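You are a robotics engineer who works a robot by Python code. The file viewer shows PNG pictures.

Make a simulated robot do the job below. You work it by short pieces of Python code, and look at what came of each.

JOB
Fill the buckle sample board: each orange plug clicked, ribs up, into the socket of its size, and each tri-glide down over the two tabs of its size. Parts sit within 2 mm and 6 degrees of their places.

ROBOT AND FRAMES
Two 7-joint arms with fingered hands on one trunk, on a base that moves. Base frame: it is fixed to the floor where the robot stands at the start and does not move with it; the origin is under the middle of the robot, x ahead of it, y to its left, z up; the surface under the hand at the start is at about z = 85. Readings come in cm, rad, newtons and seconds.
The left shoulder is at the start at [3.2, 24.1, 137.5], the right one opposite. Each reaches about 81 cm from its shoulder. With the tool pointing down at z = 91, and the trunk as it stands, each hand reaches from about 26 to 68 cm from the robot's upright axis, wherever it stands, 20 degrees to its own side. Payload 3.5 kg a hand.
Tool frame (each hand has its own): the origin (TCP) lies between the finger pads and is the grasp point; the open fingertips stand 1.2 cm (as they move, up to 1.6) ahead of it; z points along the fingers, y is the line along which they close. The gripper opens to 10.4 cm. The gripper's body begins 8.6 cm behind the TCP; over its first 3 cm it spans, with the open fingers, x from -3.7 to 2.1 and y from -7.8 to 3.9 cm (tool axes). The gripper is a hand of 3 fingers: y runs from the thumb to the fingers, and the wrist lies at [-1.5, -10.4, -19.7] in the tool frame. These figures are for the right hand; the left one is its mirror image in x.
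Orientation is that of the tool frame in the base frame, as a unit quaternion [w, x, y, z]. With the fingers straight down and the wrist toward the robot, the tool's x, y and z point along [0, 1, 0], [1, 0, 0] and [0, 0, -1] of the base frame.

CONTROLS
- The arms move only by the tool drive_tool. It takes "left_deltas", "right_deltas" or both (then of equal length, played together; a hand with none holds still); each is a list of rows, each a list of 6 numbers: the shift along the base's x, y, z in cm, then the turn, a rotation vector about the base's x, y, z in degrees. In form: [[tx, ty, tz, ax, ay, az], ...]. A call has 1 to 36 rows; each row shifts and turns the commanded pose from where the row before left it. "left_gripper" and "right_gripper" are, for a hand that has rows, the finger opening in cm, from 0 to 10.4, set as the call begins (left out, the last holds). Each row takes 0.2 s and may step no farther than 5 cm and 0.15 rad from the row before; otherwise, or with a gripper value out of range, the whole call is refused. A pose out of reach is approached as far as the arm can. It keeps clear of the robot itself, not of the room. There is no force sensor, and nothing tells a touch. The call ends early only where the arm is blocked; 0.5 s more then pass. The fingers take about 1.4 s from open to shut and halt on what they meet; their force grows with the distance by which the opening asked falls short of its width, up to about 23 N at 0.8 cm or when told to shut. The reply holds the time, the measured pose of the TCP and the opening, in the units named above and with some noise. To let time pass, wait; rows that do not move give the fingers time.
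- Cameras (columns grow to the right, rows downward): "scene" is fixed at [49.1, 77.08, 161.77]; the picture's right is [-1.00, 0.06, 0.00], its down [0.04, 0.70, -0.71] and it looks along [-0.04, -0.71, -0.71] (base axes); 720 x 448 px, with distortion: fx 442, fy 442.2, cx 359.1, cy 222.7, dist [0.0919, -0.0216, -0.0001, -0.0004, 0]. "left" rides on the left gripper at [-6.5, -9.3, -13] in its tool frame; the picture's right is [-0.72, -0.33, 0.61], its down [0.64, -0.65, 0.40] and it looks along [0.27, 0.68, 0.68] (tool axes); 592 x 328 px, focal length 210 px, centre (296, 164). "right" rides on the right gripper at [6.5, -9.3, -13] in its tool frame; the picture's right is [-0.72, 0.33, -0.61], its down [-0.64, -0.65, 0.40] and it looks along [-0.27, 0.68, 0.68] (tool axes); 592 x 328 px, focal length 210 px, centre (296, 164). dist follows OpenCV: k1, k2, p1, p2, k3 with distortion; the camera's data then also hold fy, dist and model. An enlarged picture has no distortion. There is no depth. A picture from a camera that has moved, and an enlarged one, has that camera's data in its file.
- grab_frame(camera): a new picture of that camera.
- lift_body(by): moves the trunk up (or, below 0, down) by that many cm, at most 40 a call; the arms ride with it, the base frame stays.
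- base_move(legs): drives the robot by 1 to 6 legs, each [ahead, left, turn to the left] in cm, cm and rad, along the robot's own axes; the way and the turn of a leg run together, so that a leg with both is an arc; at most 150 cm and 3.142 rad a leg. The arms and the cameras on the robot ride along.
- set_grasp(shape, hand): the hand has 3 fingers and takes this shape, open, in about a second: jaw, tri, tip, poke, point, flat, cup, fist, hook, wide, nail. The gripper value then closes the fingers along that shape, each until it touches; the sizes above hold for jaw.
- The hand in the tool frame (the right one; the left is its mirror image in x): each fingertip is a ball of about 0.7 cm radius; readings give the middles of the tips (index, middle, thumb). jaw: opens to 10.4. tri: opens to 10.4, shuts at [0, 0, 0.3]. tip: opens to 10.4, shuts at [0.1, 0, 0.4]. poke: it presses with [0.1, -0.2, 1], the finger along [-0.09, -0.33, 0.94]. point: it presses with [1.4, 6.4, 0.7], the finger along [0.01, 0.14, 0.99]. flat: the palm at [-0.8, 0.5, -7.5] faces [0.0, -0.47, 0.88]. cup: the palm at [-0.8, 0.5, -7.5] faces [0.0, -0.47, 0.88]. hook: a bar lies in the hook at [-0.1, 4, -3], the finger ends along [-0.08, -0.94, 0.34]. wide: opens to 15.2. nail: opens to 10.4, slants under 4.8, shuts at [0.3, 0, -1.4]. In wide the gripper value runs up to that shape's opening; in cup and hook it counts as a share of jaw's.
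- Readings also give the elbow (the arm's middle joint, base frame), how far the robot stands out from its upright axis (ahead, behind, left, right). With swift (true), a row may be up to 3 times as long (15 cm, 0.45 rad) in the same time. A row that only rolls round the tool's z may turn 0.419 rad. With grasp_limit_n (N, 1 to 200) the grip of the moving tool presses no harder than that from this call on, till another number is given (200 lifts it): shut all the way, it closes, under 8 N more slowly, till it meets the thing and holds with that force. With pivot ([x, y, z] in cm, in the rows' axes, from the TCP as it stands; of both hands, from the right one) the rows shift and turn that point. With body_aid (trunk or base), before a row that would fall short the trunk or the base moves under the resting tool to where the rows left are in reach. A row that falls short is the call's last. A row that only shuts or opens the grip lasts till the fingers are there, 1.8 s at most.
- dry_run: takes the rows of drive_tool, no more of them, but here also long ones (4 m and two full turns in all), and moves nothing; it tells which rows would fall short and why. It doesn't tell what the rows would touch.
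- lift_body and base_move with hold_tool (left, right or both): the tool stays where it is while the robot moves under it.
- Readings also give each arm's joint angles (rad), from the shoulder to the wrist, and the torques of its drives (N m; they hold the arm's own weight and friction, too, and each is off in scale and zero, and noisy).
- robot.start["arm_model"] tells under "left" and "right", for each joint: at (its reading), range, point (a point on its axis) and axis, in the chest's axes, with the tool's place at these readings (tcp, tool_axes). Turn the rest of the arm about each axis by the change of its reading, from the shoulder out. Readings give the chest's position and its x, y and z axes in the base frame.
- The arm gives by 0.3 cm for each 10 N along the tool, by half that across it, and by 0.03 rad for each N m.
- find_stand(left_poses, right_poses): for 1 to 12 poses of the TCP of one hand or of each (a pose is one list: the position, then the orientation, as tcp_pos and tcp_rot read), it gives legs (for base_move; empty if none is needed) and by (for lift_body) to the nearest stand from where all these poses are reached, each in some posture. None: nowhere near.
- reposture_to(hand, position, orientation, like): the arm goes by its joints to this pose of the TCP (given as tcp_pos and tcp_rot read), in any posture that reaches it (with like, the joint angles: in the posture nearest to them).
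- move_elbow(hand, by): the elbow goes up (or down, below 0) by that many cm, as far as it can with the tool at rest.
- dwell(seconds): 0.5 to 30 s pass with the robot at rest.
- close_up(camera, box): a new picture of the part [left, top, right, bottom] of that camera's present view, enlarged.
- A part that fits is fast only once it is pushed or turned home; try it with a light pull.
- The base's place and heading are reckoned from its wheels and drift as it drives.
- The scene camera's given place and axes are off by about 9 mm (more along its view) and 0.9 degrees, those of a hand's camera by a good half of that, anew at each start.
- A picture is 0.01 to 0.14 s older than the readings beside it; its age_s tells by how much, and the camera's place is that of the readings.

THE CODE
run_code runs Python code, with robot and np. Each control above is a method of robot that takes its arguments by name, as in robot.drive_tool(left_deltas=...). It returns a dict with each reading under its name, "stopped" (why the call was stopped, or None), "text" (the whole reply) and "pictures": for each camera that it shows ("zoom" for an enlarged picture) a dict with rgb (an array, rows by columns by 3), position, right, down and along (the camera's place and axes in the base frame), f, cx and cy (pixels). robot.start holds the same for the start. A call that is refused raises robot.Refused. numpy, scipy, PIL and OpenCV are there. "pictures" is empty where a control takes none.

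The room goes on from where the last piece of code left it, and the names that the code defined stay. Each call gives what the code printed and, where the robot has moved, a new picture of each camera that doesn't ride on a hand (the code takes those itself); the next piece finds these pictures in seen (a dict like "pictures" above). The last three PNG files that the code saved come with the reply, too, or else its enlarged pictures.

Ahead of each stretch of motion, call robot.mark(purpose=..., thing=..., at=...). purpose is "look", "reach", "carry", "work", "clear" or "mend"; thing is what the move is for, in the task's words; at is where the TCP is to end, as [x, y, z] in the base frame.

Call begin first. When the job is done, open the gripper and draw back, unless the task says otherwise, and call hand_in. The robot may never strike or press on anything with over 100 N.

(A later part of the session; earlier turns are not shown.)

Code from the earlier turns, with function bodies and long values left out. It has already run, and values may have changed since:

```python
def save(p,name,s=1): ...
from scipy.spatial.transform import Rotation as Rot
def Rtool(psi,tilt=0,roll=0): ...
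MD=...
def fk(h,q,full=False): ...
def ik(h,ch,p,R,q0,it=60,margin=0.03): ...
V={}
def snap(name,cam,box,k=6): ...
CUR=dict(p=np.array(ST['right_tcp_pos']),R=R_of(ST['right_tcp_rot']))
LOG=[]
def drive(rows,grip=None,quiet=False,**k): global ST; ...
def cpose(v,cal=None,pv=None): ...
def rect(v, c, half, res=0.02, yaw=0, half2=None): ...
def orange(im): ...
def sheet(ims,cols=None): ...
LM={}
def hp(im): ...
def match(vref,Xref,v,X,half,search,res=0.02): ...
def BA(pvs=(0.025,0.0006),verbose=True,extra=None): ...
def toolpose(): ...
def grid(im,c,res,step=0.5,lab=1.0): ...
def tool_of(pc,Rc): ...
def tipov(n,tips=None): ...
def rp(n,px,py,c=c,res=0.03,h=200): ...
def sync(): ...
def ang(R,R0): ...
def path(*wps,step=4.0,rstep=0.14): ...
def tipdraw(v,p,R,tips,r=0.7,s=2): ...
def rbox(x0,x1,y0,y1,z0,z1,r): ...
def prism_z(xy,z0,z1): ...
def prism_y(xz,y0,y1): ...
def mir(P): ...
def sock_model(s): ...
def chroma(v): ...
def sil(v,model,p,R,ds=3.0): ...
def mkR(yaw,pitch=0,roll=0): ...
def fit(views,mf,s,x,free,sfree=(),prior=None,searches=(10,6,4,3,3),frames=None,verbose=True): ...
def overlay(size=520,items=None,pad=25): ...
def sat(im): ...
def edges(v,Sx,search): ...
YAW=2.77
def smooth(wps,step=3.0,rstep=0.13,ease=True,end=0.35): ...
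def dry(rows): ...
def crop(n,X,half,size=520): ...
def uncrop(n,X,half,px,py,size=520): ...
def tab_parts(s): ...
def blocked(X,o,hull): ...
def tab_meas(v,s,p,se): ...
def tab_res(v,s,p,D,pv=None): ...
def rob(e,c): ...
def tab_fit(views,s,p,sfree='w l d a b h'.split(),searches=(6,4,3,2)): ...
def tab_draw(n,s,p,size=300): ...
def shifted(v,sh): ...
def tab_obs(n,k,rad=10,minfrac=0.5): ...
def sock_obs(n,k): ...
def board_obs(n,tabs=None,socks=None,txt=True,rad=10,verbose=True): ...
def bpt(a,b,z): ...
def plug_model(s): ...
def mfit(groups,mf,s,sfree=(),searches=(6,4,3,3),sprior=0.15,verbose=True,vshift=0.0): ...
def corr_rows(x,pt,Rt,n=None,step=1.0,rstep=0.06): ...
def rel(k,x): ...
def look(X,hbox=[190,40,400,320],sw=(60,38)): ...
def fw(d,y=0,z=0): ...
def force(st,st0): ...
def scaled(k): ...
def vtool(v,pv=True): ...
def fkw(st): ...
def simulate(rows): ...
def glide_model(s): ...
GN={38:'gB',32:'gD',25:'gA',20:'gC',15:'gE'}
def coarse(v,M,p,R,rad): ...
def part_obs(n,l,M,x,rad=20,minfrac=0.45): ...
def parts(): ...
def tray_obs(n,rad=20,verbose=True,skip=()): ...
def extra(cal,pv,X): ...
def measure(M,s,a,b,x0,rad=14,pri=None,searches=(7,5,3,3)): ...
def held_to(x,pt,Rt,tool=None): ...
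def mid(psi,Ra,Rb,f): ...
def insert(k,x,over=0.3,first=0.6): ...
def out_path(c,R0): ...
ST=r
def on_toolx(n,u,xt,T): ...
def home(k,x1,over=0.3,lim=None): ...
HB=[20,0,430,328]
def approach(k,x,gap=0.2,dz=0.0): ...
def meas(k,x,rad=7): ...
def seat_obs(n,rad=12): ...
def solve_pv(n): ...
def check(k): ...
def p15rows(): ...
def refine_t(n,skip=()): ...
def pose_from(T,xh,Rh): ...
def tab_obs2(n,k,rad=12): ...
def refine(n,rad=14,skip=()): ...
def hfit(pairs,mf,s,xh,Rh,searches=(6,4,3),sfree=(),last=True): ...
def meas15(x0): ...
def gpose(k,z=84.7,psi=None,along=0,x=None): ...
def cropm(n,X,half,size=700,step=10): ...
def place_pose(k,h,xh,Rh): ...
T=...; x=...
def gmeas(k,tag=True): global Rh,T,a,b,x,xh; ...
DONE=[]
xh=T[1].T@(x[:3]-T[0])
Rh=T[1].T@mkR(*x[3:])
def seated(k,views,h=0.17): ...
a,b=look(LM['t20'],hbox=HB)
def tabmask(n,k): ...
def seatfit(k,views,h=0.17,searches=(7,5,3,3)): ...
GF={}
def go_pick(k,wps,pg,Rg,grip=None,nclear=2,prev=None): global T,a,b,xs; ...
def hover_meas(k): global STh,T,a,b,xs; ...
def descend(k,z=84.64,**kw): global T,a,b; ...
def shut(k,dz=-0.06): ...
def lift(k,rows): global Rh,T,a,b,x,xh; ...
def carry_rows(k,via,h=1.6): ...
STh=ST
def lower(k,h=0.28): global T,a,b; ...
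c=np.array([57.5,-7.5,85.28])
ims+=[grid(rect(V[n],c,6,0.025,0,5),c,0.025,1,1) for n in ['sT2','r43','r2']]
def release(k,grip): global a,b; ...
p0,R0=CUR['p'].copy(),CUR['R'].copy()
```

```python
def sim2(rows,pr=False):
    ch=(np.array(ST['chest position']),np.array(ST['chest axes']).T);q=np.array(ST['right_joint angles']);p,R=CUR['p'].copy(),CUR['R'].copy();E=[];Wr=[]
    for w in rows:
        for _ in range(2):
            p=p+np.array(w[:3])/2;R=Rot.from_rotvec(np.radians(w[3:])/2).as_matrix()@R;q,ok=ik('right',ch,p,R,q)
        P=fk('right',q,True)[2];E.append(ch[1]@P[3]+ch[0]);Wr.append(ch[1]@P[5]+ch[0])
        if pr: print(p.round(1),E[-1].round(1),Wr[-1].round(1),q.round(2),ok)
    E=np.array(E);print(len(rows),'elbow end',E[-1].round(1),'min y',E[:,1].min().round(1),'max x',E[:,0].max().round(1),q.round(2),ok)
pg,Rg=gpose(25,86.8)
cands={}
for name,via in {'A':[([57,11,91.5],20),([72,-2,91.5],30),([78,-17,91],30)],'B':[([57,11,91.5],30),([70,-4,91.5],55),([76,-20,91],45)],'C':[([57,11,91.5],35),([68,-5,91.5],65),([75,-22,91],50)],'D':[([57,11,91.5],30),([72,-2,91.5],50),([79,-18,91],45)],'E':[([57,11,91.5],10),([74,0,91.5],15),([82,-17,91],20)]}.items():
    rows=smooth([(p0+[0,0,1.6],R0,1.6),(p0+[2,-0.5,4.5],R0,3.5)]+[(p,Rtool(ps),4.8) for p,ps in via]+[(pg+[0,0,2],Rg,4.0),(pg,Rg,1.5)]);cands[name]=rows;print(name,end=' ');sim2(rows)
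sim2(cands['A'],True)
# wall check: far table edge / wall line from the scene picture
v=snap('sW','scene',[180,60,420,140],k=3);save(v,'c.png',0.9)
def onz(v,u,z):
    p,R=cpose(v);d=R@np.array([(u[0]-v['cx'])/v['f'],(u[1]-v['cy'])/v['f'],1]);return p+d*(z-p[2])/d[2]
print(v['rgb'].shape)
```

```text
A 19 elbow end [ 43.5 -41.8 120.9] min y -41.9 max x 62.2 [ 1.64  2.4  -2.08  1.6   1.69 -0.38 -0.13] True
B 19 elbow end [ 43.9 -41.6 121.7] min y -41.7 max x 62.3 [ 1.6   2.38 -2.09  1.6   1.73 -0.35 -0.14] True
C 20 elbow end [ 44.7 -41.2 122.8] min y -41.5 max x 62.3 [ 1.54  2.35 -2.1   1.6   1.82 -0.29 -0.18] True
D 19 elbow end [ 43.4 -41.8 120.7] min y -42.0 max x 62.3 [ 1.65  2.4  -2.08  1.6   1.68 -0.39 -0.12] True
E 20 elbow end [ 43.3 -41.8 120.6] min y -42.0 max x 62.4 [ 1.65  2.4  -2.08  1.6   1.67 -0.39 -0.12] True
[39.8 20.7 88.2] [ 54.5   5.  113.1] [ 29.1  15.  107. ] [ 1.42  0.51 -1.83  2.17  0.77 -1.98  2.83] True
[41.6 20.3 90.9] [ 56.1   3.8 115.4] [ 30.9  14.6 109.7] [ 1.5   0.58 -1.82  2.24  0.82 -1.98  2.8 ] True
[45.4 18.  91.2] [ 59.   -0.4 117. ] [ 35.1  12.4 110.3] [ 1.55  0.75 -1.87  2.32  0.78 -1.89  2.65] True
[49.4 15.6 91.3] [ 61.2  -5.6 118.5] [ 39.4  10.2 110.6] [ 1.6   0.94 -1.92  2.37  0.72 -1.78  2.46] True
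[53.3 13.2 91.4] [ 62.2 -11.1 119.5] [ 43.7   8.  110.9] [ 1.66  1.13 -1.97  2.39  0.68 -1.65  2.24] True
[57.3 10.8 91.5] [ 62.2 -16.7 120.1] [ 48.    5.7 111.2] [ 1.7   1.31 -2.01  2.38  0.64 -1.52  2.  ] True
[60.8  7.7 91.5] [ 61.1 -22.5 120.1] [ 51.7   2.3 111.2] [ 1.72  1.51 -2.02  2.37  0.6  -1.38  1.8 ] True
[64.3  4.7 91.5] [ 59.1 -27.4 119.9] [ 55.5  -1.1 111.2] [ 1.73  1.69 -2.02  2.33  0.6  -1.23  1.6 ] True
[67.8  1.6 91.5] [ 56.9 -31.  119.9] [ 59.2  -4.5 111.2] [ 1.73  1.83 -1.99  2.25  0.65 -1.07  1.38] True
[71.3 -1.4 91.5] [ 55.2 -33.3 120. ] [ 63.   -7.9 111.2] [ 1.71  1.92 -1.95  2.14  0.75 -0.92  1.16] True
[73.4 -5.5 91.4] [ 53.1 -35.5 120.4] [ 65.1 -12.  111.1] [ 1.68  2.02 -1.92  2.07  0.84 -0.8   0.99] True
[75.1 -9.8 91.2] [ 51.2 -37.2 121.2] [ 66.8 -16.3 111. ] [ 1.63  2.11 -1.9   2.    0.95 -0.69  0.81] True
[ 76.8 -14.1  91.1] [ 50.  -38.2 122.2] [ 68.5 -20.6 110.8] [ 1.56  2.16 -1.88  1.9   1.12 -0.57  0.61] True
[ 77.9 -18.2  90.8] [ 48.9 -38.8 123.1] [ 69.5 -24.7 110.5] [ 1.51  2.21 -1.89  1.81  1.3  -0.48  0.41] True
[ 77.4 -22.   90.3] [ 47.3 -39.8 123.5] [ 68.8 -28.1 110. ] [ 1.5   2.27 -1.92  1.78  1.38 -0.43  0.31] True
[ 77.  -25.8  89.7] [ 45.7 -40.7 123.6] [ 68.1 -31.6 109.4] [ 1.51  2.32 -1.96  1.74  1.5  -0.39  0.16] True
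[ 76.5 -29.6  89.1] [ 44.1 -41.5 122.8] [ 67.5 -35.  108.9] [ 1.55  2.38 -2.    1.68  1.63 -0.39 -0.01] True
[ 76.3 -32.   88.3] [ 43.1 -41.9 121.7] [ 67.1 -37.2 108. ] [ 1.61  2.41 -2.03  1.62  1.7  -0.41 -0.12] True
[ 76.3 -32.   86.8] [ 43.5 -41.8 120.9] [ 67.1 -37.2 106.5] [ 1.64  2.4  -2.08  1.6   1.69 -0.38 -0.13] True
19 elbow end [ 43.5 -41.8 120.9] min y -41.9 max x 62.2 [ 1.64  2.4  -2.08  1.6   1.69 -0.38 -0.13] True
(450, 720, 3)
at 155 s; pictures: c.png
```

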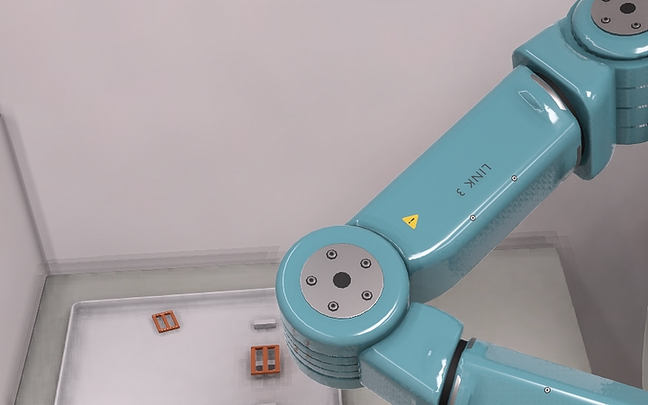

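```python
def seqsim(legs,q=None,dz=0):
    q=np.array(ST['right_joint angles']) if q is None else q
    p,R=CUR['p'].copy(),CUR['R'].copy()
    for name,wps,dz in legs:
        ch=(np.array(ST['chest position'])+[0,0,dz],np.array(ST['chest axes']).T);E=[];oks=[];Q=[]
        for pn,Rn in wps:
            pn=np.array(pn,float);rv=Rot.from_matrix(Rn@R.T).as_rotvec();n=int(max(np.linalg.norm(pn-p)/2,np.linalg.norm(rv)/0.06))+1
            for i in range(1,n+1):
                q,ok=ik('right',ch,p+(pn-p)*i/n,Rot.from_rotvec(rv*i/n).as_matrix()@R,q,margin=0.01);E.append(ch[1]@fk('right',q,True)[2][3]+ch[0]);oks.append(ok);Q.append(q)
            p,R=pn,Rn
        E=np.array(E);print(name,'elbow',E[-1].round(1),'min y',E[:,1].min().round(1),'min z',E[:,2].min().round(1),'fails',len(oks)-sum(oks),q.round(2))
    return q
def leg_to(k,psi,psi0):
    g=LM[GN[k]];mp=lambda f:Rtool(psi0+(psi-psi0)*f)
    return [([55,14,91.5],mp(0.35)),([max(g[0],62)+1,max(g[1]+10,-8) ,91],mp(0.75)),([g[0],g[1],89],mp(1)),([g[0],g[1],84.7],mp(1))]
def leg_from(k,psi,psi1):
    g=LM[GN[k]];t=LM['t%d'%k];mp=lambda f:Rtool(psi+(psi1-psi)*f)
    return [([g[0],g[1],89],mp(0)),([max(g[0],62)+1,max(g[1]+10,-8),91],mp(0.25)),([55,14,91.5],mp(0.65)),([t[0],t[1],89.5],mp(1)),([t[0],t[1],86.6],mp(1)),([t[0],t[1],89.5],mp(1))]
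PS_={38:(94,93),25:(21,3),15:(103,3)}
import itertools
for order in itertools.permutations([38,25,15]):
    print(order);legs=[];ps=3;dz=0
    for k in order:
        legs.append(('  to %d'%k,leg_to(k,PS_[k][0],ps),dz))
        if k==38: dz=4
        legs.append(('  place %d'%k,leg_from(k,*PS_[k]),dz));ps=PS_[k][1]
    seqsim(legs)
```

```text
(38, 25, 15)
  to 38 elbow [ 43.6 -41.5 117.5] min y -42.0 min z 113.0 fails 0 [ 1.8   2.4  -2.13  1.64  2.19 -0.99 -1.61]
  place 38 elbow [ 61.8 -14.5 119.4] min y -41.5 min z 118.0 fails 0 [ 1.31  1.21 -1.93  2.46  0.28 -0.92  1.19]
  to 25 elbow [ 50.8 -37.5 127.3] min y -37.5 min z 120.0 fails 0 [ 1.39  2.1  -2.37  1.48  1.05  0.13  0.82]
  place 25 elbow [ 49.6  10.6 120.4] min y -39.2 min z 118.8 fails 0 [ 1.57  0.27 -1.96  1.69  1.05 -1.73  2.6 ]
  to 15 elbow [ 50.8 -37.3 121.6] min y -38.5 min z 121.0 fails 0 [ 1.81  2.11 -2.39  1.97  1.95 -0.54 -1.24]
  place 15 elbow [ 36.   15.5 118.1] min y -38.5 min z 116.1 fails 0 [ 1.48 -0.21 -1.9   0.62  1.08 -1.5   2.05]
(38, 15, 25)
  to 38 elbow [ 43.6 -41.5 117.5] min y -42.0 min z 113.0 fails 0 [ 1.8   2.4  -2.13  1.64  2.19 -0.99 -1.61]
  place 38 elbow [ 61.8 -14.5 119.4] min y -41.5 min z 118.0 fails 0 [ 1.31  1.21 -1.93  2.46  0.28 -0.92  1.19]
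  to 15 elbow [ 51.6 -36.7 122.7] min y -38.0 min z 120.4 fails 0 [ 1.73  2.07 -2.37  1.97  2.03 -0.49 -1.29]
  place 15 elbow [ 36.1  15.3 117.5] min y -38.0 min z 115.7 fails 0 [ 1.45 -0.2  -1.81  0.62  0.98 -1.53  2.03]
  to 25 elbow [ 50.5 -37.7 127. ] min y -38.5 min z 118.0 fails 0 [ 1.42  2.11 -2.37  1.48  0.94  0.11  0.91]
  place 25 elbow [ 49.8  10.2 119.4] min y -38.7 min z 117.8 fails 0 [ 1.53  0.28 -1.91  1.69  1.01 -1.76  2.58]
(25, 38, 15)
  to 25 elbow [ 45.5 -40.9 122. ] min y -41.2 min z 112.8 fails 0 [ 1.56  2.32 -2.18  1.57  1.84 -0.23 -0.19]
  place 25 elbow [ 57.    1.1 130. ] min y -41.2 min z 123.0 fails 29 [-0.99  2.56  0.18  2.14  2.85  0.58  0.6 ]
  to 38 elbow [ 59.1 -24.6 129.5] min y -24.6 min z 129.5 fails 16 [-0.08  1.95 -1.57  1.64  0.94  0.98  0.21]
  place 38 elbow [ 57.2   1.5 132.7] min y -25.2 min z 126.0 fails 1 [-1.04  2.55  0.19  2.46 -0.19 -0.88  2.24]
  to 15 elbow [ 56.3 -31.6 128.3] min y -32.2 min z 128.3 fails 0 [ 1.04  1.88 -1.96  1.97 -0.2   0.26  1.1 ]
  place 15 elbow [ 33.   13.4 111.7] min y -32.2 min z 101.4 fails 0 [ 1.12 -0.3  -0.74  0.62 -0.17 -1.67  1.7 ]
(25, 15, 38)
  to 25 elbow [ 45.5 -40.9 122. ] min y -41.2 min z 112.8 fails 0 [ 1.56  2.32 -2.18  1.57  1.84 -0.23 -0.19]
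  place 25 elbow [ 57.    1.1 130. ] min y -41.2 min z 123.0 fails 29 [-0.99  2.56  0.18  2.14  2.85  0.58  0.6 ]
  to 15 elbow [ 52.6 -35.9 124. ] min y -37.0 min z 124.0 fails 16 [ 1.34  2.05 -2.03  2.07  2.25 -0.42 -1.39]
  place 15 elbow [ 37.5  14.6 111.9] min y -37.0 min z 108.9 fails 0 [ 1.34 -0.15 -1.32  0.76  0.51 -1.76  1.91]
  to 38 elbow [ 54.8 -32.  129.4] min y -32.1 min z 108.8 fails 0 [ 0.71  2.02 -1.98  1.64  0.42  0.76  0.56]
  place 38 elbow [ 57.2   1.5 132.7] min y -32.1 min z 127.7 fails 1 [-1.04  2.55  0.19  2.46 -0.19 -0.88  2.24]
(15, 38, 25)
  to 15 elbow [ 49.7 -38.3 119.5] min y -39.3 min z 112.9 fails 0 [ 1.69  2.16 -2.2   2.07  1.94 -0.62 -1.16]
  place 15 elbow [ 38.1  15.4 115.5] min y -39.3 min z 113.9 fails 0 [ 1.51 -0.14 -1.74  0.76  0.97 -1.63  2.05]
  to 38 elbow [ 43.8 -41.4 117.9] min y -42.0 min z 115.8 fails 0 [ 1.78  2.39 -2.13  1.64  2.21 -0.97 -1.62]
  place 38 elbow [ 61.7 -14.8 119.1] min y -41.5 min z 117.7 fails 0 [ 1.27  1.21 -1.88  2.46  0.29 -0.93  1.18]
  to 25 elbow [ 50.6 -37.6 127.1] min y -37.6 min z 119.7 fails 0 [ 1.41  2.11 -2.37  1.48  0.98  0.12  0.88]
  place 25 elbow [ 49.7  10.4 119.8] min y -38.9 min z 118.2 fails 0 [ 1.54  0.28 -1.93  1.69  1.02 -1.75  2.59]
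(15, 25, 38)
  to 15 elbow [ 49.7 -38.3 119.5] min y -39.3 min z 112.9 fails 0 [ 1.69  2.16 -2.2   2.07  1.94 -0.62 -1.16]
  place 15 elbow [ 38.1  15.4 115.5] min y -39.3 min z 113.9 fails 0 [ 1.51 -0.14 -1.74  0.76  0.97 -1.63  2.05]
  to 25 elbow [ 45.4 -40.9 121.9] min y -41.3 min z 115.7 fails 0 [ 1.57  2.32 -2.18  1.57  1.83 -0.24 -0.18]
  place 25 elbow [ 57.    1.1 130. ] min y -41.2 min z 122.9 fails 29 [-0.99  2.56  0.18  2.14  2.85  0.58  0.6 ]
  to 38 elbow [ 59.1 -24.6 129.5] min y -24.6 min z 129.5 fails 16 [-0.08  1.95 -1.57  1.64  0.94  0.98  0.21]
  place 38 elbow [ 57.2   1.5 132.7] min y -25.2 min z 126.0 fails 1 [-1.04  2.55  0.19  2.46 -0.19 -0.88  2.24]
at 155 s; pictures: none, as the robot has not moved
```

```python
pv_=np.array([64,1,91.3])
rows=smooth([(p0+[0,0,1.6],R0,1.6),(p0+[2,-0.5,4.5],R0,3.5),([55,12,91.5],Rtool(15),4.8),(pv_,Rtool(21),4.5)]);ok=dry(rows);sim2(rows)
if ok:
    drive(rows[:2],quiet=True)
    robot.mark(purpose='reach',thing='25 mm tri-glide',at=[float(a) for a in pg])
    drive(rows[2:])
    def swivel(q,dz):
        ch=(np.array(ST['chest position']),np.array(ST['chest axes']).T);q=np.array(q,float);p,R=fk('right',q);z0=None
        for i in range(400):
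            pp,RR,P,A=fk('right',q,True);J=np.vstack([np.cross(A,pp-P).T/20,A.T]);nv=np.linalg.svd(J)[2][-1];e=ch[1]@P[3]+ch[0];z0=e[2] if z0 is None else z0
            g=(ch[1]@(fk('right',q+nv*1e-3,True)[2][3]-P[3]))[2]/1e-3
            if e[2]-z0>=dz or abs(g)<0.5: break
            q,_=ik('right',ch,ch[1]@p+ch[0],ch[1]@R,q+np.sign(g)*nv*0.02)
        return q,e
    for dz in (0,4,7,10,13):
        q,e=swivel(ST['right_joint angles'],dz);print(dz,e.round(1),q.round(2))
        seqsim([('   to 25',[([74,-17,90.5],Rg),(pg+[0,0,2],Rg),(pg-[0,0,2],Rg)],0)],q=q)
```

```text
9 rows: every row is in reach
9 elbow end [ 57.3 -30.5 120. ] min y -30.5 max x 62.3 [ 1.69  1.81 -2.01  2.39  0.56 -1.23  1.62] True
t 157.7 stopped None tcp [64.05, 1.02, 91.52] cmd [64.   1.  91.3] rot err [0.   0.   0.35]
 open 3.46 nail [[0.19, 2.48, -1.39], [-0.86, -0.45, -4.77], [0.15, -2.47, -1.57]] q [1.581, 1.801, -1.909, 2.388, 0.569, -1.211, 1.628] elbow [57.24, -30.25, 120.56] chest [9.37, -5.18, 121.66]
 tau [2.99, 1.55, 4.08, 0.88, -0.6, -0.14, 0.12]
0 [ 57.3 -30.3 120.9] [ 1.58  1.8  -1.91  2.39  0.57 -1.21  1.63]
   to 25 elbow [ 51.3 -36.1 127.6] min y -38.9 min z 121.2 fails 0 [ 1.09  2.11 -2.18  1.55  1.15  0.2   0.83]
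4 [ 58.2 -28.3 125. ] [ 0.85  1.8  -1.28  2.39  0.56 -1.12  1.79]
   to 25 elbow [ 48.9 -38.4 125.8] min y -38.4 min z 125.8 fails 0 [ 1.3   2.19 -2.2   1.55  0.17  0.1   1.68]
7 [ 58.7 -26.3 128. ] [ 0.41  1.86 -0.91  2.39  0.54 -1.05  1.92]
   to 25 elbow [ 48.3 -38.8 125.3] min y -38.8 min z 125.3 fails 0 [ 1.35  2.21 -2.2   1.55 -0.24  0.1   2.05]
10 [ 58.9 -23.6 131.1] [ 0.1   1.96 -0.68  2.39  0.5  -0.97  2.07]
   to 25 elbow [ 48.  -39.1 124.9] min y -39.1 min z 124.9 fails 0 [ 1.38  2.23 -2.2   1.55 -0.48  0.11  2.27]
13 [ 58.7 -20.  134.1] [-0.12  2.09 -0.57  2.39  0.44 -0.89  2.27]
   to 25 elbow [ 47.6 -39.4 124.5] min y -39.4 min z 124.5 fails 0 [ 1.41  2.24 -2.2   1.55 -0.67  0.12  2.44]
at 158 s; pictures: scene
```

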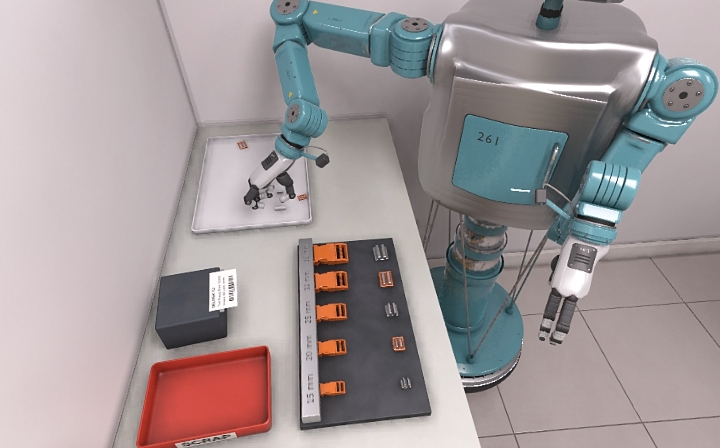

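```python
def pathsim(wps,q=None,step=2.0,dz=0):
    q=np.array(ST['right_joint angles']) if q is None else q;p,R=CUR['p'].copy(),CUR['R'].copy()
    ch=(np.array(ST['chest position'])+[0,0,dz],np.array(ST['chest axes']).T);E=[];bad=0;Q=[q]
    for pn,Rn in wps:
        pn=np.array(pn,float);rv=Rot.from_matrix(Rn@R.T).as_rotvec();n=int(max(np.linalg.norm(pn-p)/step,np.linalg.norm(rv)/(0.03*step)))+1
        for i in range(1,n+1):
            q,ok=ik('right',ch,p+(pn-p)*i/n,Rot.from_rotvec(rv*i/n).as_matrix()@R,q,margin=0.01);E.append(ch[1]@fk('right',q,True)[2][3]+ch[0]);bad+=not ok;Q.append(q)
        p,R=pn,Rn
    return np.array(E),np.array(Q),bad
res=[]
for dzs in (0,10):
  q0,_=swivel(ST['right_joint angles'],dzs)
  for vx in (70,75,80):
    for vy in (-2,-12):
        for ps in (0,21,45,70,90):
            E,Q,bad=pathsim([([vx,vy,91],Rtool(ps)),(pg+[0,0,2],Rg),(pg-[0,0,2],Rg)],q=q0)
            res.append((E[:,1].min().round(1),dzs,vx,vy,ps,E[-1].round(1),Q[-1].round(2),bad,np.abs(np.diff(Q,axis=0)).sum().round(1)))
for r in sorted(res,key=lambda r:-r[0])[:25]: print(*r)
print([r[0] for r in res if r[1]==0])
```

```text
-36.6 0 70 -12 70 [ 56.9 -29.  129.3] [ 0.4   1.94 -1.93  1.55  1.66  0.56  0.67] 0 9.7
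-37.3 10 80 -2 90 [ 50.1 -37.3 126.7] [ 1.21  2.15 -2.2   1.55  0.8   0.13  1.11] 0 11.4
-37.6 0 70 -12 45 [ 52.  -35.3 128.1] [ 1.03  2.09 -2.17  1.55  1.26  0.24  0.76] 0 6.5
-37.8 10 80 -2 70 [ 49.5 -37.8 126.3] [ 1.25  2.17 -2.2   1.55  0.54  0.11  1.34] 0 8.5
-37.9 10 75 -2 90 [ 49.5 -37.9 126.3] [ 1.26  2.17 -2.2   1.55  0.51  0.11  1.36] 0 9.0
-38.2 10 70 -2 90 [ 49.1 -38.2 125.9] [ 1.29  2.19 -2.2   1.55  0.29  0.1   1.57] 0 8.0
-38.2 10 75 -2 70 [ 49.1 -38.2 125.9] [ 1.29  2.19 -2.2   1.55  0.27  0.1   1.58] 0 7.0
-38.2 10 80 -12 90 [ 49.1 -38.2 126. ] [ 1.29  2.18 -2.2   1.55  0.32  0.1   1.54] 0 10.2
-38.3 10 80 -2 45 [ 49.  -38.3 125.9] [ 1.3   2.19 -2.2   1.55  0.23  0.1   1.62] 0 6.6
-38.4 10 75 -12 90 [ 48.8 -38.4 125.7] [ 1.31  2.2  -2.2   1.55  0.1   0.1   1.74] 0 9.1
-38.4 10 80 -12 70 [ 48.9 -38.4 125.8] [ 1.3   2.19 -2.2   1.55  0.16  0.1   1.69] 0 8.3
-38.5 10 70 -2 70 [ 48.7 -38.5 125.6] [ 1.32  2.2  -2.2   1.55  0.04  0.1   1.79] 0 6.5
-38.6 0 70 -2 45 [ 53.1 -34.1 128.6] [ 0.91  2.05 -2.14  1.55  1.39  0.31  0.7 ] 0 6.8
-38.6 10 70 -12 90 [ 48.6 -38.6 125.5] [ 1.33  2.2  -2.2   1.55 -0.08  0.1   1.9 ] 0 8.5
-38.6 10 75 -2 45 [ 48.6 -38.6 125.5] [ 1.33  2.2  -2.2   1.55 -0.03  0.1   1.86] 0 6.0
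-38.6 10 75 -12 70 [ 48.6 -38.6 125.5] [ 1.33  2.2  -2.2   1.55 -0.06  0.1   1.89] 0 7.5
-38.6 10 80 -2 21 [ 48.6 -38.6 125.5] [ 1.33  2.2  -2.2   1.55 -0.06  0.1   1.88] 0 7.4
-38.6 10 80 -12 45 [ 48.7 -38.6 125.6] [ 1.32  2.2  -2.2   1.55 -0.02  0.1   1.85] 0 6.3
-38.7 10 80 -12 21 [ 48.5 -38.7 125.4] [ 1.34  2.21 -2.2   1.55 -0.16  0.1   1.98] 0 6.1
-38.8 10 70 -2 45 [ 48.3 -38.8 125.2] [ 1.35  2.21 -2.2   1.55 -0.25  0.1   2.06] 0 6.2
-38.8 10 70 -12 70 [ 48.3 -38.8 125.3] [ 1.35  2.21 -2.2   1.55 -0.23  0.1   2.05] 0 7.3
-38.8 10 75 -12 45 [ 48.4 -38.8 125.3] [ 1.35  2.21 -2.2   1.55 -0.23  0.1   2.04] 0 6.1
-38.8 10 80 -2 0 [ 48.3 -38.8 125.3] [ 1.35  2.21 -2.2   1.55 -0.23  0.1   2.05] 0 8.3
-38.9 0 75 -12 21 [ 52.6 -34.7 128.3] [ 0.97  2.07 -2.16  1.55  1.33  0.27  0.73] 0 6.4
-38.9 10 75 -2 21 [ 48.3 -38.9 125.2] [ 1.35  2.21 -2.2   1.55 -0.27  0.1   2.07] 0 6.7
[np.float64(-39.7), np.float64(-39.3), np.float64(-38.6), np.float64(-40.9), np.float64(-39.7), np.float64(-40.2), np.float64(-39.7), np.float64(-37.6), np.float64(-36.6), np.float64(-40.3), np.float64(-39.4), np.float64(-39.0), np.float64(-41.3), np.float64(-40.7), np.float64(-39.7), np.float64(-39.7), np.float64(-38.9), np.float64(-41.0), np.float64(-39.8), np.float64(-39.9), np.float64(-39.1), np.float64(-41.2), np.float64(-41.6), np.float64(-40.5), np.float64(-39.6), np.float64(-39.2), np.float64(-41.2), np.float64(-40.9), np.float64(-39.8), np.float64(-39.6)]
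at 158 s; pictures: none, as the robot has not moved
```

```python
def swivel2(q,dz,p,R):
    ch=(np.array(ST['chest position']),np.array(ST['chest axes']).T);q=np.array(q,float);z0=None;nvp=None
    for i in range(600):
        pp,RR,P,A=fk('right',q,True);J=np.vstack([np.cross(A,pp-P).T/20,A.T]);nv=np.linalg.svd(J)[2][-1];e=ch[1]@P[3]+ch[0];z0=e[2] if z0 is None else z0
        g=(ch[1]@(fk('right',q+nv*1e-3,True)[2][3]-P[3]))[2]/1e-3;nv*=np.sign(g)
        if e[2]-z0>=dz or (nvp is not None and nv@nvp<0): break
        nvp=nv;q,_=ik('right',ch,p,R,q+nv*0.02)
    return q,e
sv=(CUR['p'].copy(),CUR['R'].copy())
for via in ([72,-2],[76,-4],[79,-4],[76,-8],[79,-8],[79,-12],[76,-12]):
  for ps in (21,45,65):
    CUR['p'],CUR['R']=sv;pv2=np.r_[via,91.];E,Q,bad=pathsim([(pv2,Rtool(ps))]);q,e=swivel2(Q[-1],15,pv2,Rtool(ps))
    CUR['p'],CUR['R']=pv2,Rtool(ps);E2,Q2,bad2=pathsim([(pg+[0,0,2],Rg),(pg-[0,0,2],Rg)],q=q)
    print(via,ps,'min1',E[:,1].min().round(1),E[-1].round(0),'->',e.round(0),q.round(2),'min2',E2[:,1].min().round(1),E2[-1].round(0),Q2[-1].round(2),bad+bad2)
CUR['p'],CUR['R']=sv
print([(np.round(r['right_elbow']).tolist(),np.round(p).tolist()) for r,p,_ in LOG if r['right_elbow'][1]<-30])
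```

```text
[72, -2] 21 min1 -32.1 [ 56. -32. 121.] -> [ 58. -17. 136.] [-0.23  2.22 -0.7   2.13  0.24 -0.54  2.49] min2 -39.6 [ 47. -40. 124.] [ 1.44  2.25 -2.2   1.55 -0.83  0.14  2.58] 0
[72, -2] 45 min1 -33.4 [ 55. -33. 123.] -> [ 58. -17. 137.] [-0.24  2.24 -0.82  2.03 -0.68 -0.35  3.01] min2 -40.4 [ 46. -40. 123.] [ 1.51  2.28 -2.19  1.55 -1.1   0.19  2.79] 0
[72, -2] 65 min1 -33.5 [ 55. -33. 124.] -> [ 57. -26. 132.] [ 0.3   2.01 -1.06  1.9   2.95 -0.07 -1.17] min2 -38.9 [ 48. -39. 125.] [ 1.36  2.22 -2.2   1.55  2.83 -0.1  -1.03] 0
[76, -4] 21 min1 -32.5 [ 56. -32. 122.] -> [ 58. -16. 137.] [-0.31  2.26 -0.75  1.98  0.01 -0.39  2.75] min2 -40.0 [ 47. -40. 124.] [ 1.47  2.27 -2.19  1.55 -0.99  0.16  2.71] 0
[76, -4] 45 min1 -33.5 [ 55. -33. 123.] -> [ 58. -21. 135.] [-0.09  2.13 -0.89  1.86 -0.92 -0.18  3.15] min2 -40.3 [ 46. -40. 123.] [ 1.5   2.28 -2.19  1.55 -1.07  0.18  2.77] 0
[76, -4] 65 min1 -33.6 [ 56. -32. 123.] -> [ 58. -26. 131.] [ 0.26  1.98 -1.05  1.71  3.23 -0.22 -1.46] min2 -38.9 [ 48. -39. 125.] [ 1.36  2.22 -2.2   1.55  2.83 -0.1  -1.03] 0
[79, -4] 21 min1 -31.9 [ 57. -31. 121.] -> [ 59. -13. 136.] [-0.45  2.3  -0.73  1.85 -0.26 -0.3   3.1 ] min2 -40.3 [ 47. -40. 123.] [ 1.49  2.28 -2.19  1.55 -1.06  0.17  2.76] 0
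[79, -4] 45 min1 -32.9 [ 56. -32. 123.] -> [ 59. -23. 132.] [ 0.04  2.02 -0.9   1.73 -0.99 -0.02  3.13] min2 -40.2 [ 47. -40. 123.] [ 1.49  2.27 -2.19  1.55 -1.03  0.17  2.74] 0
[79, -4] 65 min1 -33.2 [ 57. -31. 122.] -> [ 59. -24. 130.] [ 0.11  1.95 -0.93  1.56  3.29 -0.31 -1.49] min2 -38.9 [ 48. -39. 125.] [ 1.36  2.22 -2.2   1.55  2.83 -0.1  -1.03] 0
[76, -8] 21 min1 -34.9 [ 54. -35. 122.] -> [ 58. -17. 137.] [-0.28  2.27 -0.9   1.99 -0.33 -0.39  3.05] min2 -40.3 [ 46. -40. 123.] [ 1.5   2.28 -2.19  1.55 -1.07  0.18  2.77] 0
[76, -8] 45 min1 -35.0 [ 54. -34. 125.] -> [ 57. -25. 134.] [ 0.29  2.07 -1.18  1.86 -0.92 -0.08  2.97] min2 -40.3 [ 46. -40. 123.] [ 1.5   2.28 -2.19  1.55 -1.07  0.18  2.77] 0
[76, -8] 65 min1 -34.8 [ 54. -34. 124.] -> [ 56. -30. 130.] [ 0.63  1.98 -1.36  1.7   2.94 -0.28 -1.3 ] min2 -38.9 [ 48. -39. 125.] [ 1.36  2.22 -2.2   1.55  2.83 -0.1  -1.03] 0
[79, -8] 21 min1 -33.9 [ 55. -34. 122.] -> [ 58. -16. 136.] [-0.32  2.25 -0.87  1.86 -0.43 -0.31  3.17] min2 -40.2 [ 47. -40. 123.] [ 1.49  2.28 -2.19  1.55 -1.05  0.17  2.76] 0
[79, -8] 45 min1 -34.4 [ 55. -33. 124.] -> [ 57. -27. 132.] [ 0.32  2.01 -1.16  1.72  3.22 -0.04 -1.19] min2 -38.9 [ 48. -39. 125.] [ 1.36  2.22 -2.2   1.55  2.81 -0.1  -1.01] 0
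[79, -8] 65 min1 -34.4 [ 55. -33. 122.] -> [ 57. -29. 129.] [ 0.56  1.92 -1.28  1.55  2.96 -0.37 -1.31] min2 -38.9 [ 48. -39. 125.] [ 1.36  2.22 -2.2   1.55  2.83 -0.1  -1.03] 0
[79, -12] 21 min1 -35.6 [ 53. -36. 123.] -> [ 58. -21. 136.] [-0.1   2.17 -1.06  1.85 -0.49 -0.27  3.08] min2 -40.2 [ 47. -40. 123.] [ 1.49  2.28 -2.19  1.55 -1.04  0.17  2.75] 0
[79, -12] 45 min1 -35.6 [ 54. -35. 126.] -> [ 56. -29. 132.] [ 0.47  2.03 -1.35  1.7   3.53 -0.12 -1.56] min2 -38.9 [ 48. -39. 125.] [ 1.36  2.22 -2.2   1.55  2.83 -0.1  -1.03] 0
[79, -12] 65 min1 -35.3 [ 54. -35. 122.] -> [ 57. -29. 130.] [ 0.56  1.97 -1.39  1.52  3.23 -0.44 -1.59] min2 -38.9 [ 48. -39. 125.] [ 1.36  2.22 -2.2   1.55  2.83 -0.1  -1.03] 0
[76, -12] 21 min1 -36.7 [ 51. -37. 124.] -> [ 57. -20. 137.] [-0.09  2.21 -1.09  1.98 -0.45 -0.37  3.04] min2 -40.3 [ 46. -40. 123.] [ 1.5   2.28 -2.19  1.55 -1.07  0.18  2.77] 0
[76, -12] 45 min1 -36.2 [ 53. -35. 128.] -> [ 55. -31. 132.] [ 0.63  2.07 -1.46  1.84  2.98 -0.03 -1.07] min2 -38.9 [ 48. -39. 125.] [ 1.36  2.22 -2.2   1.55  2.83 -0.1  -1.03] 0
[76, -12] 65 min1 -36.0 [ 52. -36. 123.] -> [ 55. -32. 130.] [ 0.78  2.02 -1.54  1.67  3.   -0.36 -1.42] min2 -38.9 [ 48. -39. 125.] [ 1.36  2.22 -2.2   1.55  2.83 -0.1  -1.03] 0
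[([47.0, -33.0, 118.0], [71.0, -11.0, 114.0]), ([37.0, -31.0, 97.0], [70.0, -20.0, 89.0]), ([35.0, -30.0, 96.0], [70.0, -20.0, 87.0]), ([36.0, -30.0, 96.0], [70.0, -20.0, 86.0]), ([56.0, -32.0, 122.0], [67.0, -10.0, 87.0]), ([57.0, -31.0, 122.0], [67.0, -10.0, 85.0]), ([57.0, -31.0, 122.0], [67.0, -10.0, 85.0]), ([57.0, -31.0, 122.0], [67.0, -10.0, 87.0]), ([57.0, -30.0, 121.0], [64.0, 1.0, 91.0])]
at 158 s; pictures: none, as the robot has not moved
```

```python
ch=(np.array(ST['chest position']),np.array(ST['chest axes']).T);qn=np.array(ST['right_joint angles'])
def jpath(qa,qb,pr=True):
    out=[]
    for f in np.linspace(0,1,9):
        q=qa+(qb-qa)*f;p,R,P,A=fk('right',q,True);pw=ch[1]@p+ch[0];Rw=ch[1]@R
        out.append(pw)
        if pr: print(pw.round(1),'z',Rw[:,2].round(2),'psi',round(np.degrees(np.arctan2(Rw[1,1],Rw[0,1]))),'elbow',(ch[1]@P[3]+ch[0]).round(1),'wrist',(ch[1]@P[5]+ch[0]).round(1))
    return np.array(out)
for tgt in ([76.3,-32,91],[76.5,-29,91]):
  for seed in ([0.4,1.94,-1.93,1.55,1.66,0.56,0.67],[0.75,2.0,-2.05,1.55,1.5,0.4,0.7],[0.4,1.94,-1.93,1.55,-1.48,-0.56,-2.47]):
    qt,ok=ik('right',ch,tgt,Rg,seed);print(tgt,qt.round(2),ok);jpath(qn,qt)
  break
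```

```text
[76.3, -32, 91] [ 0.35  2.12 -1.85  1.65  1.49  0.53  0.82] True
[64.   1.1 91.7] z [-0.  0. -1.] psi 21 elbow [ 57.3 -30.3 120.9] wrist [ 54.9  -4.1 111.4]
[62.5 -2.6 87. ] z [-0.17 -0.06 -0.98] psi 24 elbow [ 56.6 -31.3 121.9] wrist [ 57.1  -6.9 108.3]
[61.3 -6.5 83.8] z [-0.31 -0.08 -0.95] psi 24 elbow [ 56.  -32.  123.3] wrist [ 59.  -10.5 105.7]
[ 61.1 -10.6  81.8] z [-0.39 -0.06 -0.92] psi 24 elbow [ 55.4 -32.5 124.9] wrist [ 60.6 -14.8 103.8]
[ 62.  -14.9  81.1] z [-0.42 -0.02 -0.91] psi 23 elbow [ 55.  -32.6 126.7] wrist [ 62.  -19.6 102.9]
[ 64.1 -19.3  81.5] z [-0.4   0.02 -0.92] psi 21 elbow [ 54.7 -32.2 128.7] wrist [ 63.3 -24.6 103.2]
[ 67.4 -23.8  83.1] z [-0.31  0.04 -0.95] psi 19 elbow [ 54.6 -31.5 130.7] wrist [ 64.5 -29.3 104.6]
[ 71.5 -28.2  86.3] z [-0.18  0.03 -0.98] psi 19 elbow [ 54.7 -30.3 132.6] wrist [ 65.8 -33.7 107.2]
[ 76.3 -32.   91. ] z [-0. -0. -1.] psi 21 elbow [ 54.9 -28.6 134.4] wrist [ 67.1 -37.2 110.7]
[76.3, -32, 91] [ 0.6   2.17 -1.92  1.65  1.3   0.37  0.88] True
[64.   1.1 91.7] z [-0.  0. -1.] psi 21 elbow [ 57.3 -30.3 120.9] wrist [ 54.9  -4.1 111.4]
[63.4 -2.3 87.6] z [-0.14 -0.05 -0.99] psi 23 elbow [ 56.5 -31.5 121.8] wrist [ 57.2  -6.8 108.6]
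[63.1 -6.  84.7] z [-0.25 -0.06 -0.97] psi 23 elbow [ 55.7 -32.4 123. ] wrist [ 59.3 -10.2 106.3]
[ 63.4 -10.   82.8] z [-0.32 -0.05 -0.95] psi 23 elbow [ 55.  -33.1 124.4] wrist [ 61.1 -14.3 104.6]
[ 64.5 -14.2  82. ] z [-0.34 -0.02 -0.94] psi 22 elbow [ 54.3 -33.6 126.1] wrist [ 62.7 -18.9 103.8]
[ 66.4 -18.6  82.3] z [-0.32  0.01 -0.95] psi 21 elbow [ 53.7 -33.7 128. ] wrist [ 64.  -23.7 103.9]
[ 69.2 -23.2  83.8] z [-0.26  0.03 -0.97] psi 20 elbow [ 53.2 -33.5 130. ] wrist [ 65.1 -28.6 105.1]
[ 72.5 -27.8  86.6] z [-0.15  0.02 -0.99] psi 20 elbow [ 52.9 -32.8 132. ] wrist [ 66.2 -33.1 107.4]
[ 76.3 -32.   91. ] z [ 0. -0. -1.] psi 21 elbow [ 52.6 -31.9 134.1] wrist [ 67.1 -37.2 110.7]
[76.3, -32, 91] [ 0.35  2.12 -1.85  1.65 -1.65 -0.53 -2.32] True
[64.   1.1 91.7] z [-0.  0. -1.] psi 21 elbow [ 57.3 -30.3 120.9] wrist [ 54.9  -4.1 111.4]
[70.4 -4.3 90.5] z [ 0.36 -0.3  -0.89] psi 46 elbow [ 56.6 -31.3 121.9] wrist [ 57.1  -6.9 108.3]
[76.2 -9.6 91.5] z [ 0.72 -0.43 -0.54] psi 67 elbow [ 56.  -32.  123.3] wrist [ 58.9 -10.5 105.6]
[ 80.7 -13.3  94.1] z [ 0.96 -0.27 -0.09] psi 79 elbow [ 55.4 -32.5 124.9] wrist [ 60.6 -14.8 103.8]
[ 82.9 -14.8  96.5] z [0.96 0.18 0.19] psi 61 elbow [ 55.  -32.6 126.7] wrist [ 62.  -19.6 102.9]
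[ 82.7 -15.3  96.9] z [0.74 0.67 0.11] psi -36 elbow [ 54.7 -32.2 128.7] wrist [ 63.3 -24.6 103.2]
[ 80.6 -17.3  94.7] z [ 0.39  0.87 -0.31] psi -34 elbow [ 54.6 -31.5 130.7] wrist [ 64.5 -29.3 104.6]
[ 77.9 -22.9  91.8] z [ 0.09  0.6  -0.8 ] psi -12 elbow [ 54.7 -30.3 132.6] wrist [ 65.7 -33.7 107.2]
[ 76.3 -32.   91. ] z [-0. -0. -1.] psi 21 elbow [ 54.9 -28.6 134.4] wrist [ 67.1 -37.2 110.7]
at 158 s; pictures: none, as the robot has not moved
```

```python
def swivel2(q,dz,p,R):
    ch=(np.array(ST['chest position']),np.array(ST['chest axes']).T);q=np.array(q,float);z0=None;nvp=None;rg=MD['right']['rg']
    for i in range(600):
        pp,RR,P,A=fk('right',q,True);J=np.vstack([np.cross(A,pp-P).T/20,A.T]);nv=np.linalg.svd(J)[2][-1];e=ch[1]@P[3]+ch[0];z0=e[2] if z0 is None else z0
        g=(ch[1]@(fk('right',q+nv*1e-3,True)[2][3]-P[3]))[2]/1e-3;nv*=np.sign(g)*np.sign(dz)
        if abs(e[2]-z0)>=abs(dz) or (nvp is not None and nv@nvp<0) or ((q+nv*0.02<rg[:,0]+0.03)|(q+nv*0.02>rg[:,1]-0.03)).any(): break
        nvp=nv;q,_=ik('right',ch,p,R,q+nv*0.02)
    return q,e
for dzs in (-24,-20,-15,8,14):
    q0,e=swivel2(qn,dzs,CUR['p'],CUR['R']);print(dzs,e.round(1),q0.round(2))
    for psf in (21,12):
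      for via,ps in (([72,-14,91],psf),([73,-16,91],-10)):
        Rf=Rtool(psf)
        E,Q,bad=pathsim([(via,Rtool(ps)),(pg+[0,0,2],Rf),(pg-[0,0,2],Rf)],q=q0);n1=len(E)
        t=LM['t25'];E,Q,bad2=pathsim([(via,Rtool(ps)),(pg+[0,0,2],Rf),(pg-[0,0,2],Rf),(pg+[0,0,3],Rf),([68,-5,91],Rtool(12)),([55,14,91.5],Rtool(5)),(t+[0,0,3],Rtool(3)),(t-[0,0,0.4],Rtool(3))],q=q0)
        print('   psi',psf,ps,'min y',E[:n1,1].min().round(1),'min z',E[:,2].min().round(1),E[n1-1].round(1),Q[n1].round(2),bad,'| back: min y',E[n1:,1].min().round(1),E[-1].round(0),Q[-1].round(2),bad2)
```

```text
-24 [ 54.1 -32.1 112.2] [ 2.39  2.02 -2.53  2.39  0.53 -1.39  1.33]
   psi 21 21 min y -42.0 min z 111.1 [ 40.6 -41.3 112.6] [ 2.03  2.52 -2.04  1.55  1.4  -0.66 -0.17] 0 | back: min y -42.2 [ 48.  12. 121.] [ 1.73  0.21 -2.13  1.71  1.2  -1.59  2.67] 0
   psi 21 -10 min y -42.1 min z 109.6 [ 40.7 -41.3 112.8] [ 2.02  2.52 -2.04  1.55  1.41 -0.66 -0.17] 0 | back: min y -42.3 [ 48.  12. 121.] [ 1.73  0.21 -2.13  1.71  1.2  -1.59  2.67] 0
   psi 12 12 min y -42.0 min z 110.8 [ 40.1 -41.3 112.3] [ 2.04  2.54 -2.05  1.62  1.16 -0.68  0.16] 0 | back: min y -42.2 [ 48.  12. 121.] [ 1.73  0.21 -2.13  1.71  1.2  -1.59  2.67] 0
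   psi 12 -10 min y -42.0 min z 109.6 [ 40.1 -41.4 112.3] [ 2.03  2.54 -2.05  1.62  1.17 -0.68  0.17] 0 | back: min y -42.2 [ 48.  12. 121.] [ 1.73  0.21 -2.13  1.71  1.2  -1.59  2.67] 0
-20 [ 54.1 -32.1 112.2] [ 2.39  2.02 -2.53  2.39  0.53 -1.39  1.33]
   psi 21 21 min y -42.0 min z 111.1 [ 40.6 -41.3 112.6] [ 2.03  2.52 -2.04  1.55  1.4  -0.66 -0.17] 0 | back: min y -42.2 [ 48.  12. 121.] [ 1.73  0.21 -2.13  1.71  1.2  -1.59  2.67] 0
   psi 21 -10 min y -42.1 min z 109.6 [ 40.7 -41.3 112.8] [ 2.02  2.52 -2.04  1.55  1.41 -0.66 -0.17] 0 | back: min y -42.3 [ 48.  12. 121.] [ 1.73  0.21 -2.13  1.71  1.2  -1.59  2.67] 0
   psi 12 12 min y -42.0 min z 110.8 [ 40.1 -41.3 112.3] [ 2.04  2.54 -2.05  1.62  1.16 -0.68  0.16] 0 | back: min y -42.2 [ 48.  12. 121.] [ 1.73  0.21 -2.13  1.71  1.2  -1.59  2.67] 0
   psi 12 -10 min y -42.0 min z 109.6 [ 40.1 -41.4 112.3] [ 2.03  2.54 -2.05  1.62  1.17 -0.68  0.17] 0 | back: min y -42.2 [ 48.  12. 121.] [ 1.73  0.21 -2.13  1.71  1.2  -1.59  2.67] 0
-15 [ 54.1 -32.1 112.2] [ 2.39  2.02 -2.53  2.39  0.53 -1.39  1.33]
   psi 21 21 min y -42.0 min z 111.1 [ 40.6 -41.3 112.6] [ 2.03  2.52 -2.04  1.55  1.4  -0.66 -0.17] 0 | back: min y -42.2 [ 48.  12. 121.] [ 1.73  0.21 -2.13  1.71  1.2  -1.59  2.67] 0
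   psi 21 -10 min y -42.1 min z 109.6 [ 40.7 -41.3 112.8] [ 2.02  2.52 -2.04  1.55  1.41 -0.66 -0.17] 0 | back: min y -42.3 [ 48.  12. 121.] [ 1.73  0.21 -2.13  1.71  1.2  -1.59  2.67] 0
   psi 12 12 min y -42.0 min z 110.8 [ 40.1 -41.3 112.3] [ 2.04  2.54 -2.05  1.62  1.16 -0.68  0.16] 0 | back: min y -42.2 [ 48.  12. 121.] [ 1.73  0.21 -2.13  1.71  1.2  -1.59  2.67] 0
   psi 12 -10 min y -42.0 min z 109.6 [ 40.1 -41.4 112.3] [ 2.03  2.54 -2.05  1.62  1.17 -0.68  0.17] 0 | back: min y -42.2 [ 48.  12. 121.] [ 1.73  0.21 -2.13  1.71  1.2  -1.59  2.67] 0
8 [ 58.9 -25.1 129.1] [ 0.24  1.89 -0.79  2.39  0.51 -1.02  1.99]
   psi 21 21 min y -39.0 min z 106.9 [ 48.1 -39.  125.1] [ 1.36  2.22 -2.2   1.55 -0.38  0.1   2.18] 0 | back: min y -38.9 [ 50.   8. 112.] [ 1.36  0.33 -1.67  1.71  0.83 -1.93  2.46] 0
   psi 21 -10 min y -39.1 min z 105.8 [ 48.  -39.1 125. ] [ 1.37  2.22 -2.2   1.55 -0.44  0.1   2.24] 0 | back: min y -39.0 [ 50.   8. 112.] [ 1.36  0.33 -1.67  1.71  0.83 -1.93  2.46] 0
   psi 12 12 min y -37.7 min z 106.7 [ 49.5 -37.7 126.8] [ 1.23  2.18 -2.17  1.62 -0.33 -0.06  2.34] 0 | back: min y -37.6 [ 50.   8. 112.] [ 1.36  0.33 -1.67  1.71  0.83 -1.93  2.46] 0
   psi 12 -10 min y -37.7 min z 106.2 [ 49.5 -37.7 126.8] [ 1.23  2.18 -2.17  1.62 -0.36 -0.06  2.37] 0 | back: min y -37.6 [ 50.   8. 112.] [ 1.36  0.33 -1.67  1.71  0.83 -1.93  2.46] 0
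14 [ 58.7 -18.1 135. ] [-0.22  2.15 -0.53  2.39  0.39 -0.87  2.37]
   psi 21 21 min y -39.5 min z 124.3 [ 47.4 -39.5 124.3] [ 1.42  2.25 -2.2   1.55 -0.79  0.13  2.54] 0 | back: min y -39.5 [ 56.   3. 128.] [-1.14  2.56  0.84  2.08  1.13 -1.19  2.64] 9
   psi 21 -10 min y -39.6 min z 124.2 [ 47.3 -39.6 124.2] [ 1.43  2.25 -2.2   1.55 -0.82  0.13  2.58] 0 | back: min y -39.6 [ 56.   3. 128.] [-1.14  2.56  0.84  2.08  1.13 -1.19  2.64] 9
   psi 12 12 min y -37.3 min z 127.1 [ 50.  -37.3 127.1] [ 1.19  2.16 -2.17  1.62 -0.7  -0.07  2.75] 0 | back: min y -37.2 [ 56.   3. 128.] [-1.14  2.56  0.84  2.08  1.13 -1.19  2.64] 9
   psi 12 -10 min y -37.3 min z 127.1 [ 50.  -37.3 127.1] [ 1.19  2.16 -2.17  1.62 -0.7  -0.07  2.75] 0 | back: min y -37.2 [ 56.   3. 128.] [-1.14  2.56  0.84  2.08  1.13 -1.19  2.64] 9
at 158 s; pictures: none, as the robot has not moved
```

```python
p_,R_,P,A=fk('right',qn,True);print((ch[1]@P.T).T+ch[0]);print(np.linalg.norm(P[3]-P[1]),np.linalg.norm(P[5]-P[3]))
def lifted(q,dz):
    for d in np.linspace(0,dz,int(abs(dz))+2):
        q,ok=ik('right',(ch[0]+[0,0,d],ch[1]),CUR['p'],CUR['R'],q)
    return q
for dz in (6,9,12,15):
    q0=lifted(qn,dz);print('dz',dz,q0.round(2))
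    legs=[('  to 25',[([73,-15,91],Rg),(pg+[0,0,2],Rg),(pg-[0,0,2.1],Rg)],dz),('  place 25',leg_from(25,21,3),dz),('  to 38',leg_to(38,94,3),dz),('  place 38',leg_from(38,94,93),dz),('  to 15',leg_to(15,103,93),dz),('  place 15',leg_from(15,103,3),dz)]
    seqsim(legs,q=q0)
```

```text
[[ 25.91 -10.77 121.42]
 [ 31.97 -13.63 121.42]
 [ 39.07 -19.24 121.65]
 [ 57.25 -30.31 120.94]
 [ 58.36 -21.76 117.3 ]
 [ 54.89  -4.12 111.38]
 [ 57.97  -2.91 106.98]]
30.29365067270968 27.988650582546942
dz 6 [ 1.5   1.67 -2.08  2.27  0.36 -1.11  1.85]
  to 25 elbow [ 49.6 -38.2 126.3] min y -38.3 min z 126.3 fails 0 [ 1.62  2.13 -2.48  1.4   0.35  0.09  1.41]
  place 25 elbow [ 49.6   8.3 116.2] min y -38.3 min z 114.9 fails 0 [ 1.32  0.31 -1.71  1.65  0.79 -1.87  2.47]
  to 38 elbow [ 56.7 -30.9 130.2] min y -33.1 min z 116.7 fails 0 [ 0.88  1.83 -2.22  1.48  0.56  0.77  0.43]
  place 38 elbow [ 57.3   2.1 132.7] min y -32.1 min z 129.5 fails 3 [-1.13  2.56  0.21  2.4  -0.23 -0.9   2.26]
  to 15 elbow [ 57.  -30.7 129. ] min y -31.5 min z 129.0 fails 0 [ 1.1   1.81 -2.07  1.91 -0.03  0.26  0.92]
  place 15 elbow [ 32.9  13.7 114.5] min y -31.5 min z 104.9 fails 1 [ 1.15 -0.29 -0.9   0.52 -0.   -1.59  1.78]
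dz 9 [ 1.45  1.6  -2.14  2.2   0.27 -1.07  1.97]
  to 25 elbow [ 47.7 -38.8 124.6] min y -38.8 min z 124.6 fails 0 [ 1.9   2.22 -2.56  1.3  -0.82  0.14  2.4 ]
  place 25 elbow [ 46.1   3.8 110.1] min y -39.3 min z 109.3 fails 0 [ 0.91  0.27 -1.27  1.58  0.29 -1.99  2.13]
  to 38 elbow [ 47.5 -38.8 123.7] min y -39.8 min z 110.2 fails 0 [ 1.95  2.24 -2.52  1.39 -0.72  0.82  1.24]
  place 38 elbow [ 38.5 -24.5 102.9] min y -39.8 min z 102.9 fails 2 [-0.23  0.37 -0.11  2.32 -2.73  1.26  2.99]
  to 15 elbow [ 40.2 -34.7 110.3] min y -35.9 min z 103.2 fails 0 [-0.63  0.52  0.67  1.82 -1.73  1.17  1.89]
  place 15 elbow [ 30.9  14.4 119.1] min y -35.9 min z 100.2 fails 26 [ 1.24 -0.35 -1.35  0.26  0.45 -1.41  1.88]
dz 12 [ 1.4   1.51 -2.19  2.12  0.19 -1.04  2.09]
  to 25 elbow [ 45.7 -38.3 122.4] min y -38.9 min z 122.4 fails 0 [ 2.16  2.33 -2.56  1.19 -1.24  0.26  2.58]
  place 25 elbow [ 46.6   4.8 114.3] min y -39.6 min z 113.5 fails 0 [ 0.98  0.27 -1.44  1.5   0.41 -1.88  2.25]
  to 38 elbow [ 45.7 -38.  121.9] min y -39.6 min z 114.6 fails 0 [ 2.19  2.34 -2.55  1.28 -0.95  0.92  1.3 ]
  place 38 elbow [ 38.8 -25.1 106.2] min y -39.6 min z 106.1 fails 1 [-0.25  0.39 -0.15  2.23 -2.74  1.14  2.99]
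  to 15 elbow [ 42.  -35.  114.4] min y -36.4 min z 106.5 fails 0 [-0.65  0.6   0.54  1.73 -1.66  1.01  1.84]
  place 15 elbow [ 30.6  14.6 122.5] min y -36.4 min z 103.2 fails 26 [ 1.2  -0.39 -0.71  0.04 -0.21 -1.27  1.84]
dz 15 [ 1.34  1.42 -2.23  2.03  0.13 -1.01  2.21]
  to 25 elbow [ 59.  -27.  133.9] min y -33.0 min z 132.9 fails 8 [ 1.09  1.59 -2.56  1.41 -0.65 -0.48  2.99]
  place 25 elbow [ 46.8   7.4 120.4] min y -33.5 min z 119.2 fails 7 [ 1.15  0.24 -1.75  1.4   0.64 -1.7   2.44]
  to 38 elbow [ 59.6 -24.8 130.9] min y -29.6 min z 120.9 fails 12 [ 0.83  1.45 -2.56  1.35 -1.82 -0.93  2.99]
  place 38 elbow [ 57.4   2.  141.4] min y -25.8 min z 132.3 fails 33 [-1.14  2.56  0.14  2.23 -0.38 -0.63  2.41]
  to 15 elbow [ 59.8 -25.4 134.1] min y -25.4 min z 134.1 fails 24 [-0.81  1.59 -0.4   1.7  -2.04 -0.36  2.99]
  place 15 elbow [ 56.6   3.  142.2] min y -23.8 min z 134.4 fails 33 [-1.14  2.56  0.68  1.94  0.82 -0.75  2.79]
at 158 s; pictures: none, as the robot has not moved
```

```python
rows=smooth([([70,-12,91],Rtool(70),4.5),(pg+[0,0,2],Rg,4.0),(pg,Rg,1.5)])
r=robot.dry_run(right_deltas=rows);print(r['text'][:1500]);print([k for k in r])
print([k for k in V if k.startswith('s') and not k[1:].isdigit()])
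v=snap('sW','scene',[180,85,420,160],k=6);save(v,'c.png',1)
for n in ['sW']:
    c=np.array([62,-42,85.0]);save(grid(rect(V[n],c,30,0.05,0,8),c,0.05,1,2),'b.png')
```

```text
every row is in reach
right fingertips at the last pose, as now bent (base frame): [[78.3, -31.0, 88.3], [76.1, -33.0, 91.7], [73.7, -32.7, 88.4]]
['stopped', 'text', 'every row is in reach', 'right fingertips at the last pose, as now bent (base frame)', 'pictures']
['sB0', 'sT0', 'sH0', 'sL0', 'sK', 'sT1', 'sB1', 'sT', 'sP15', 'sT2', 'sW']
at 158 s; pictures: scene, c.png, b.png
```

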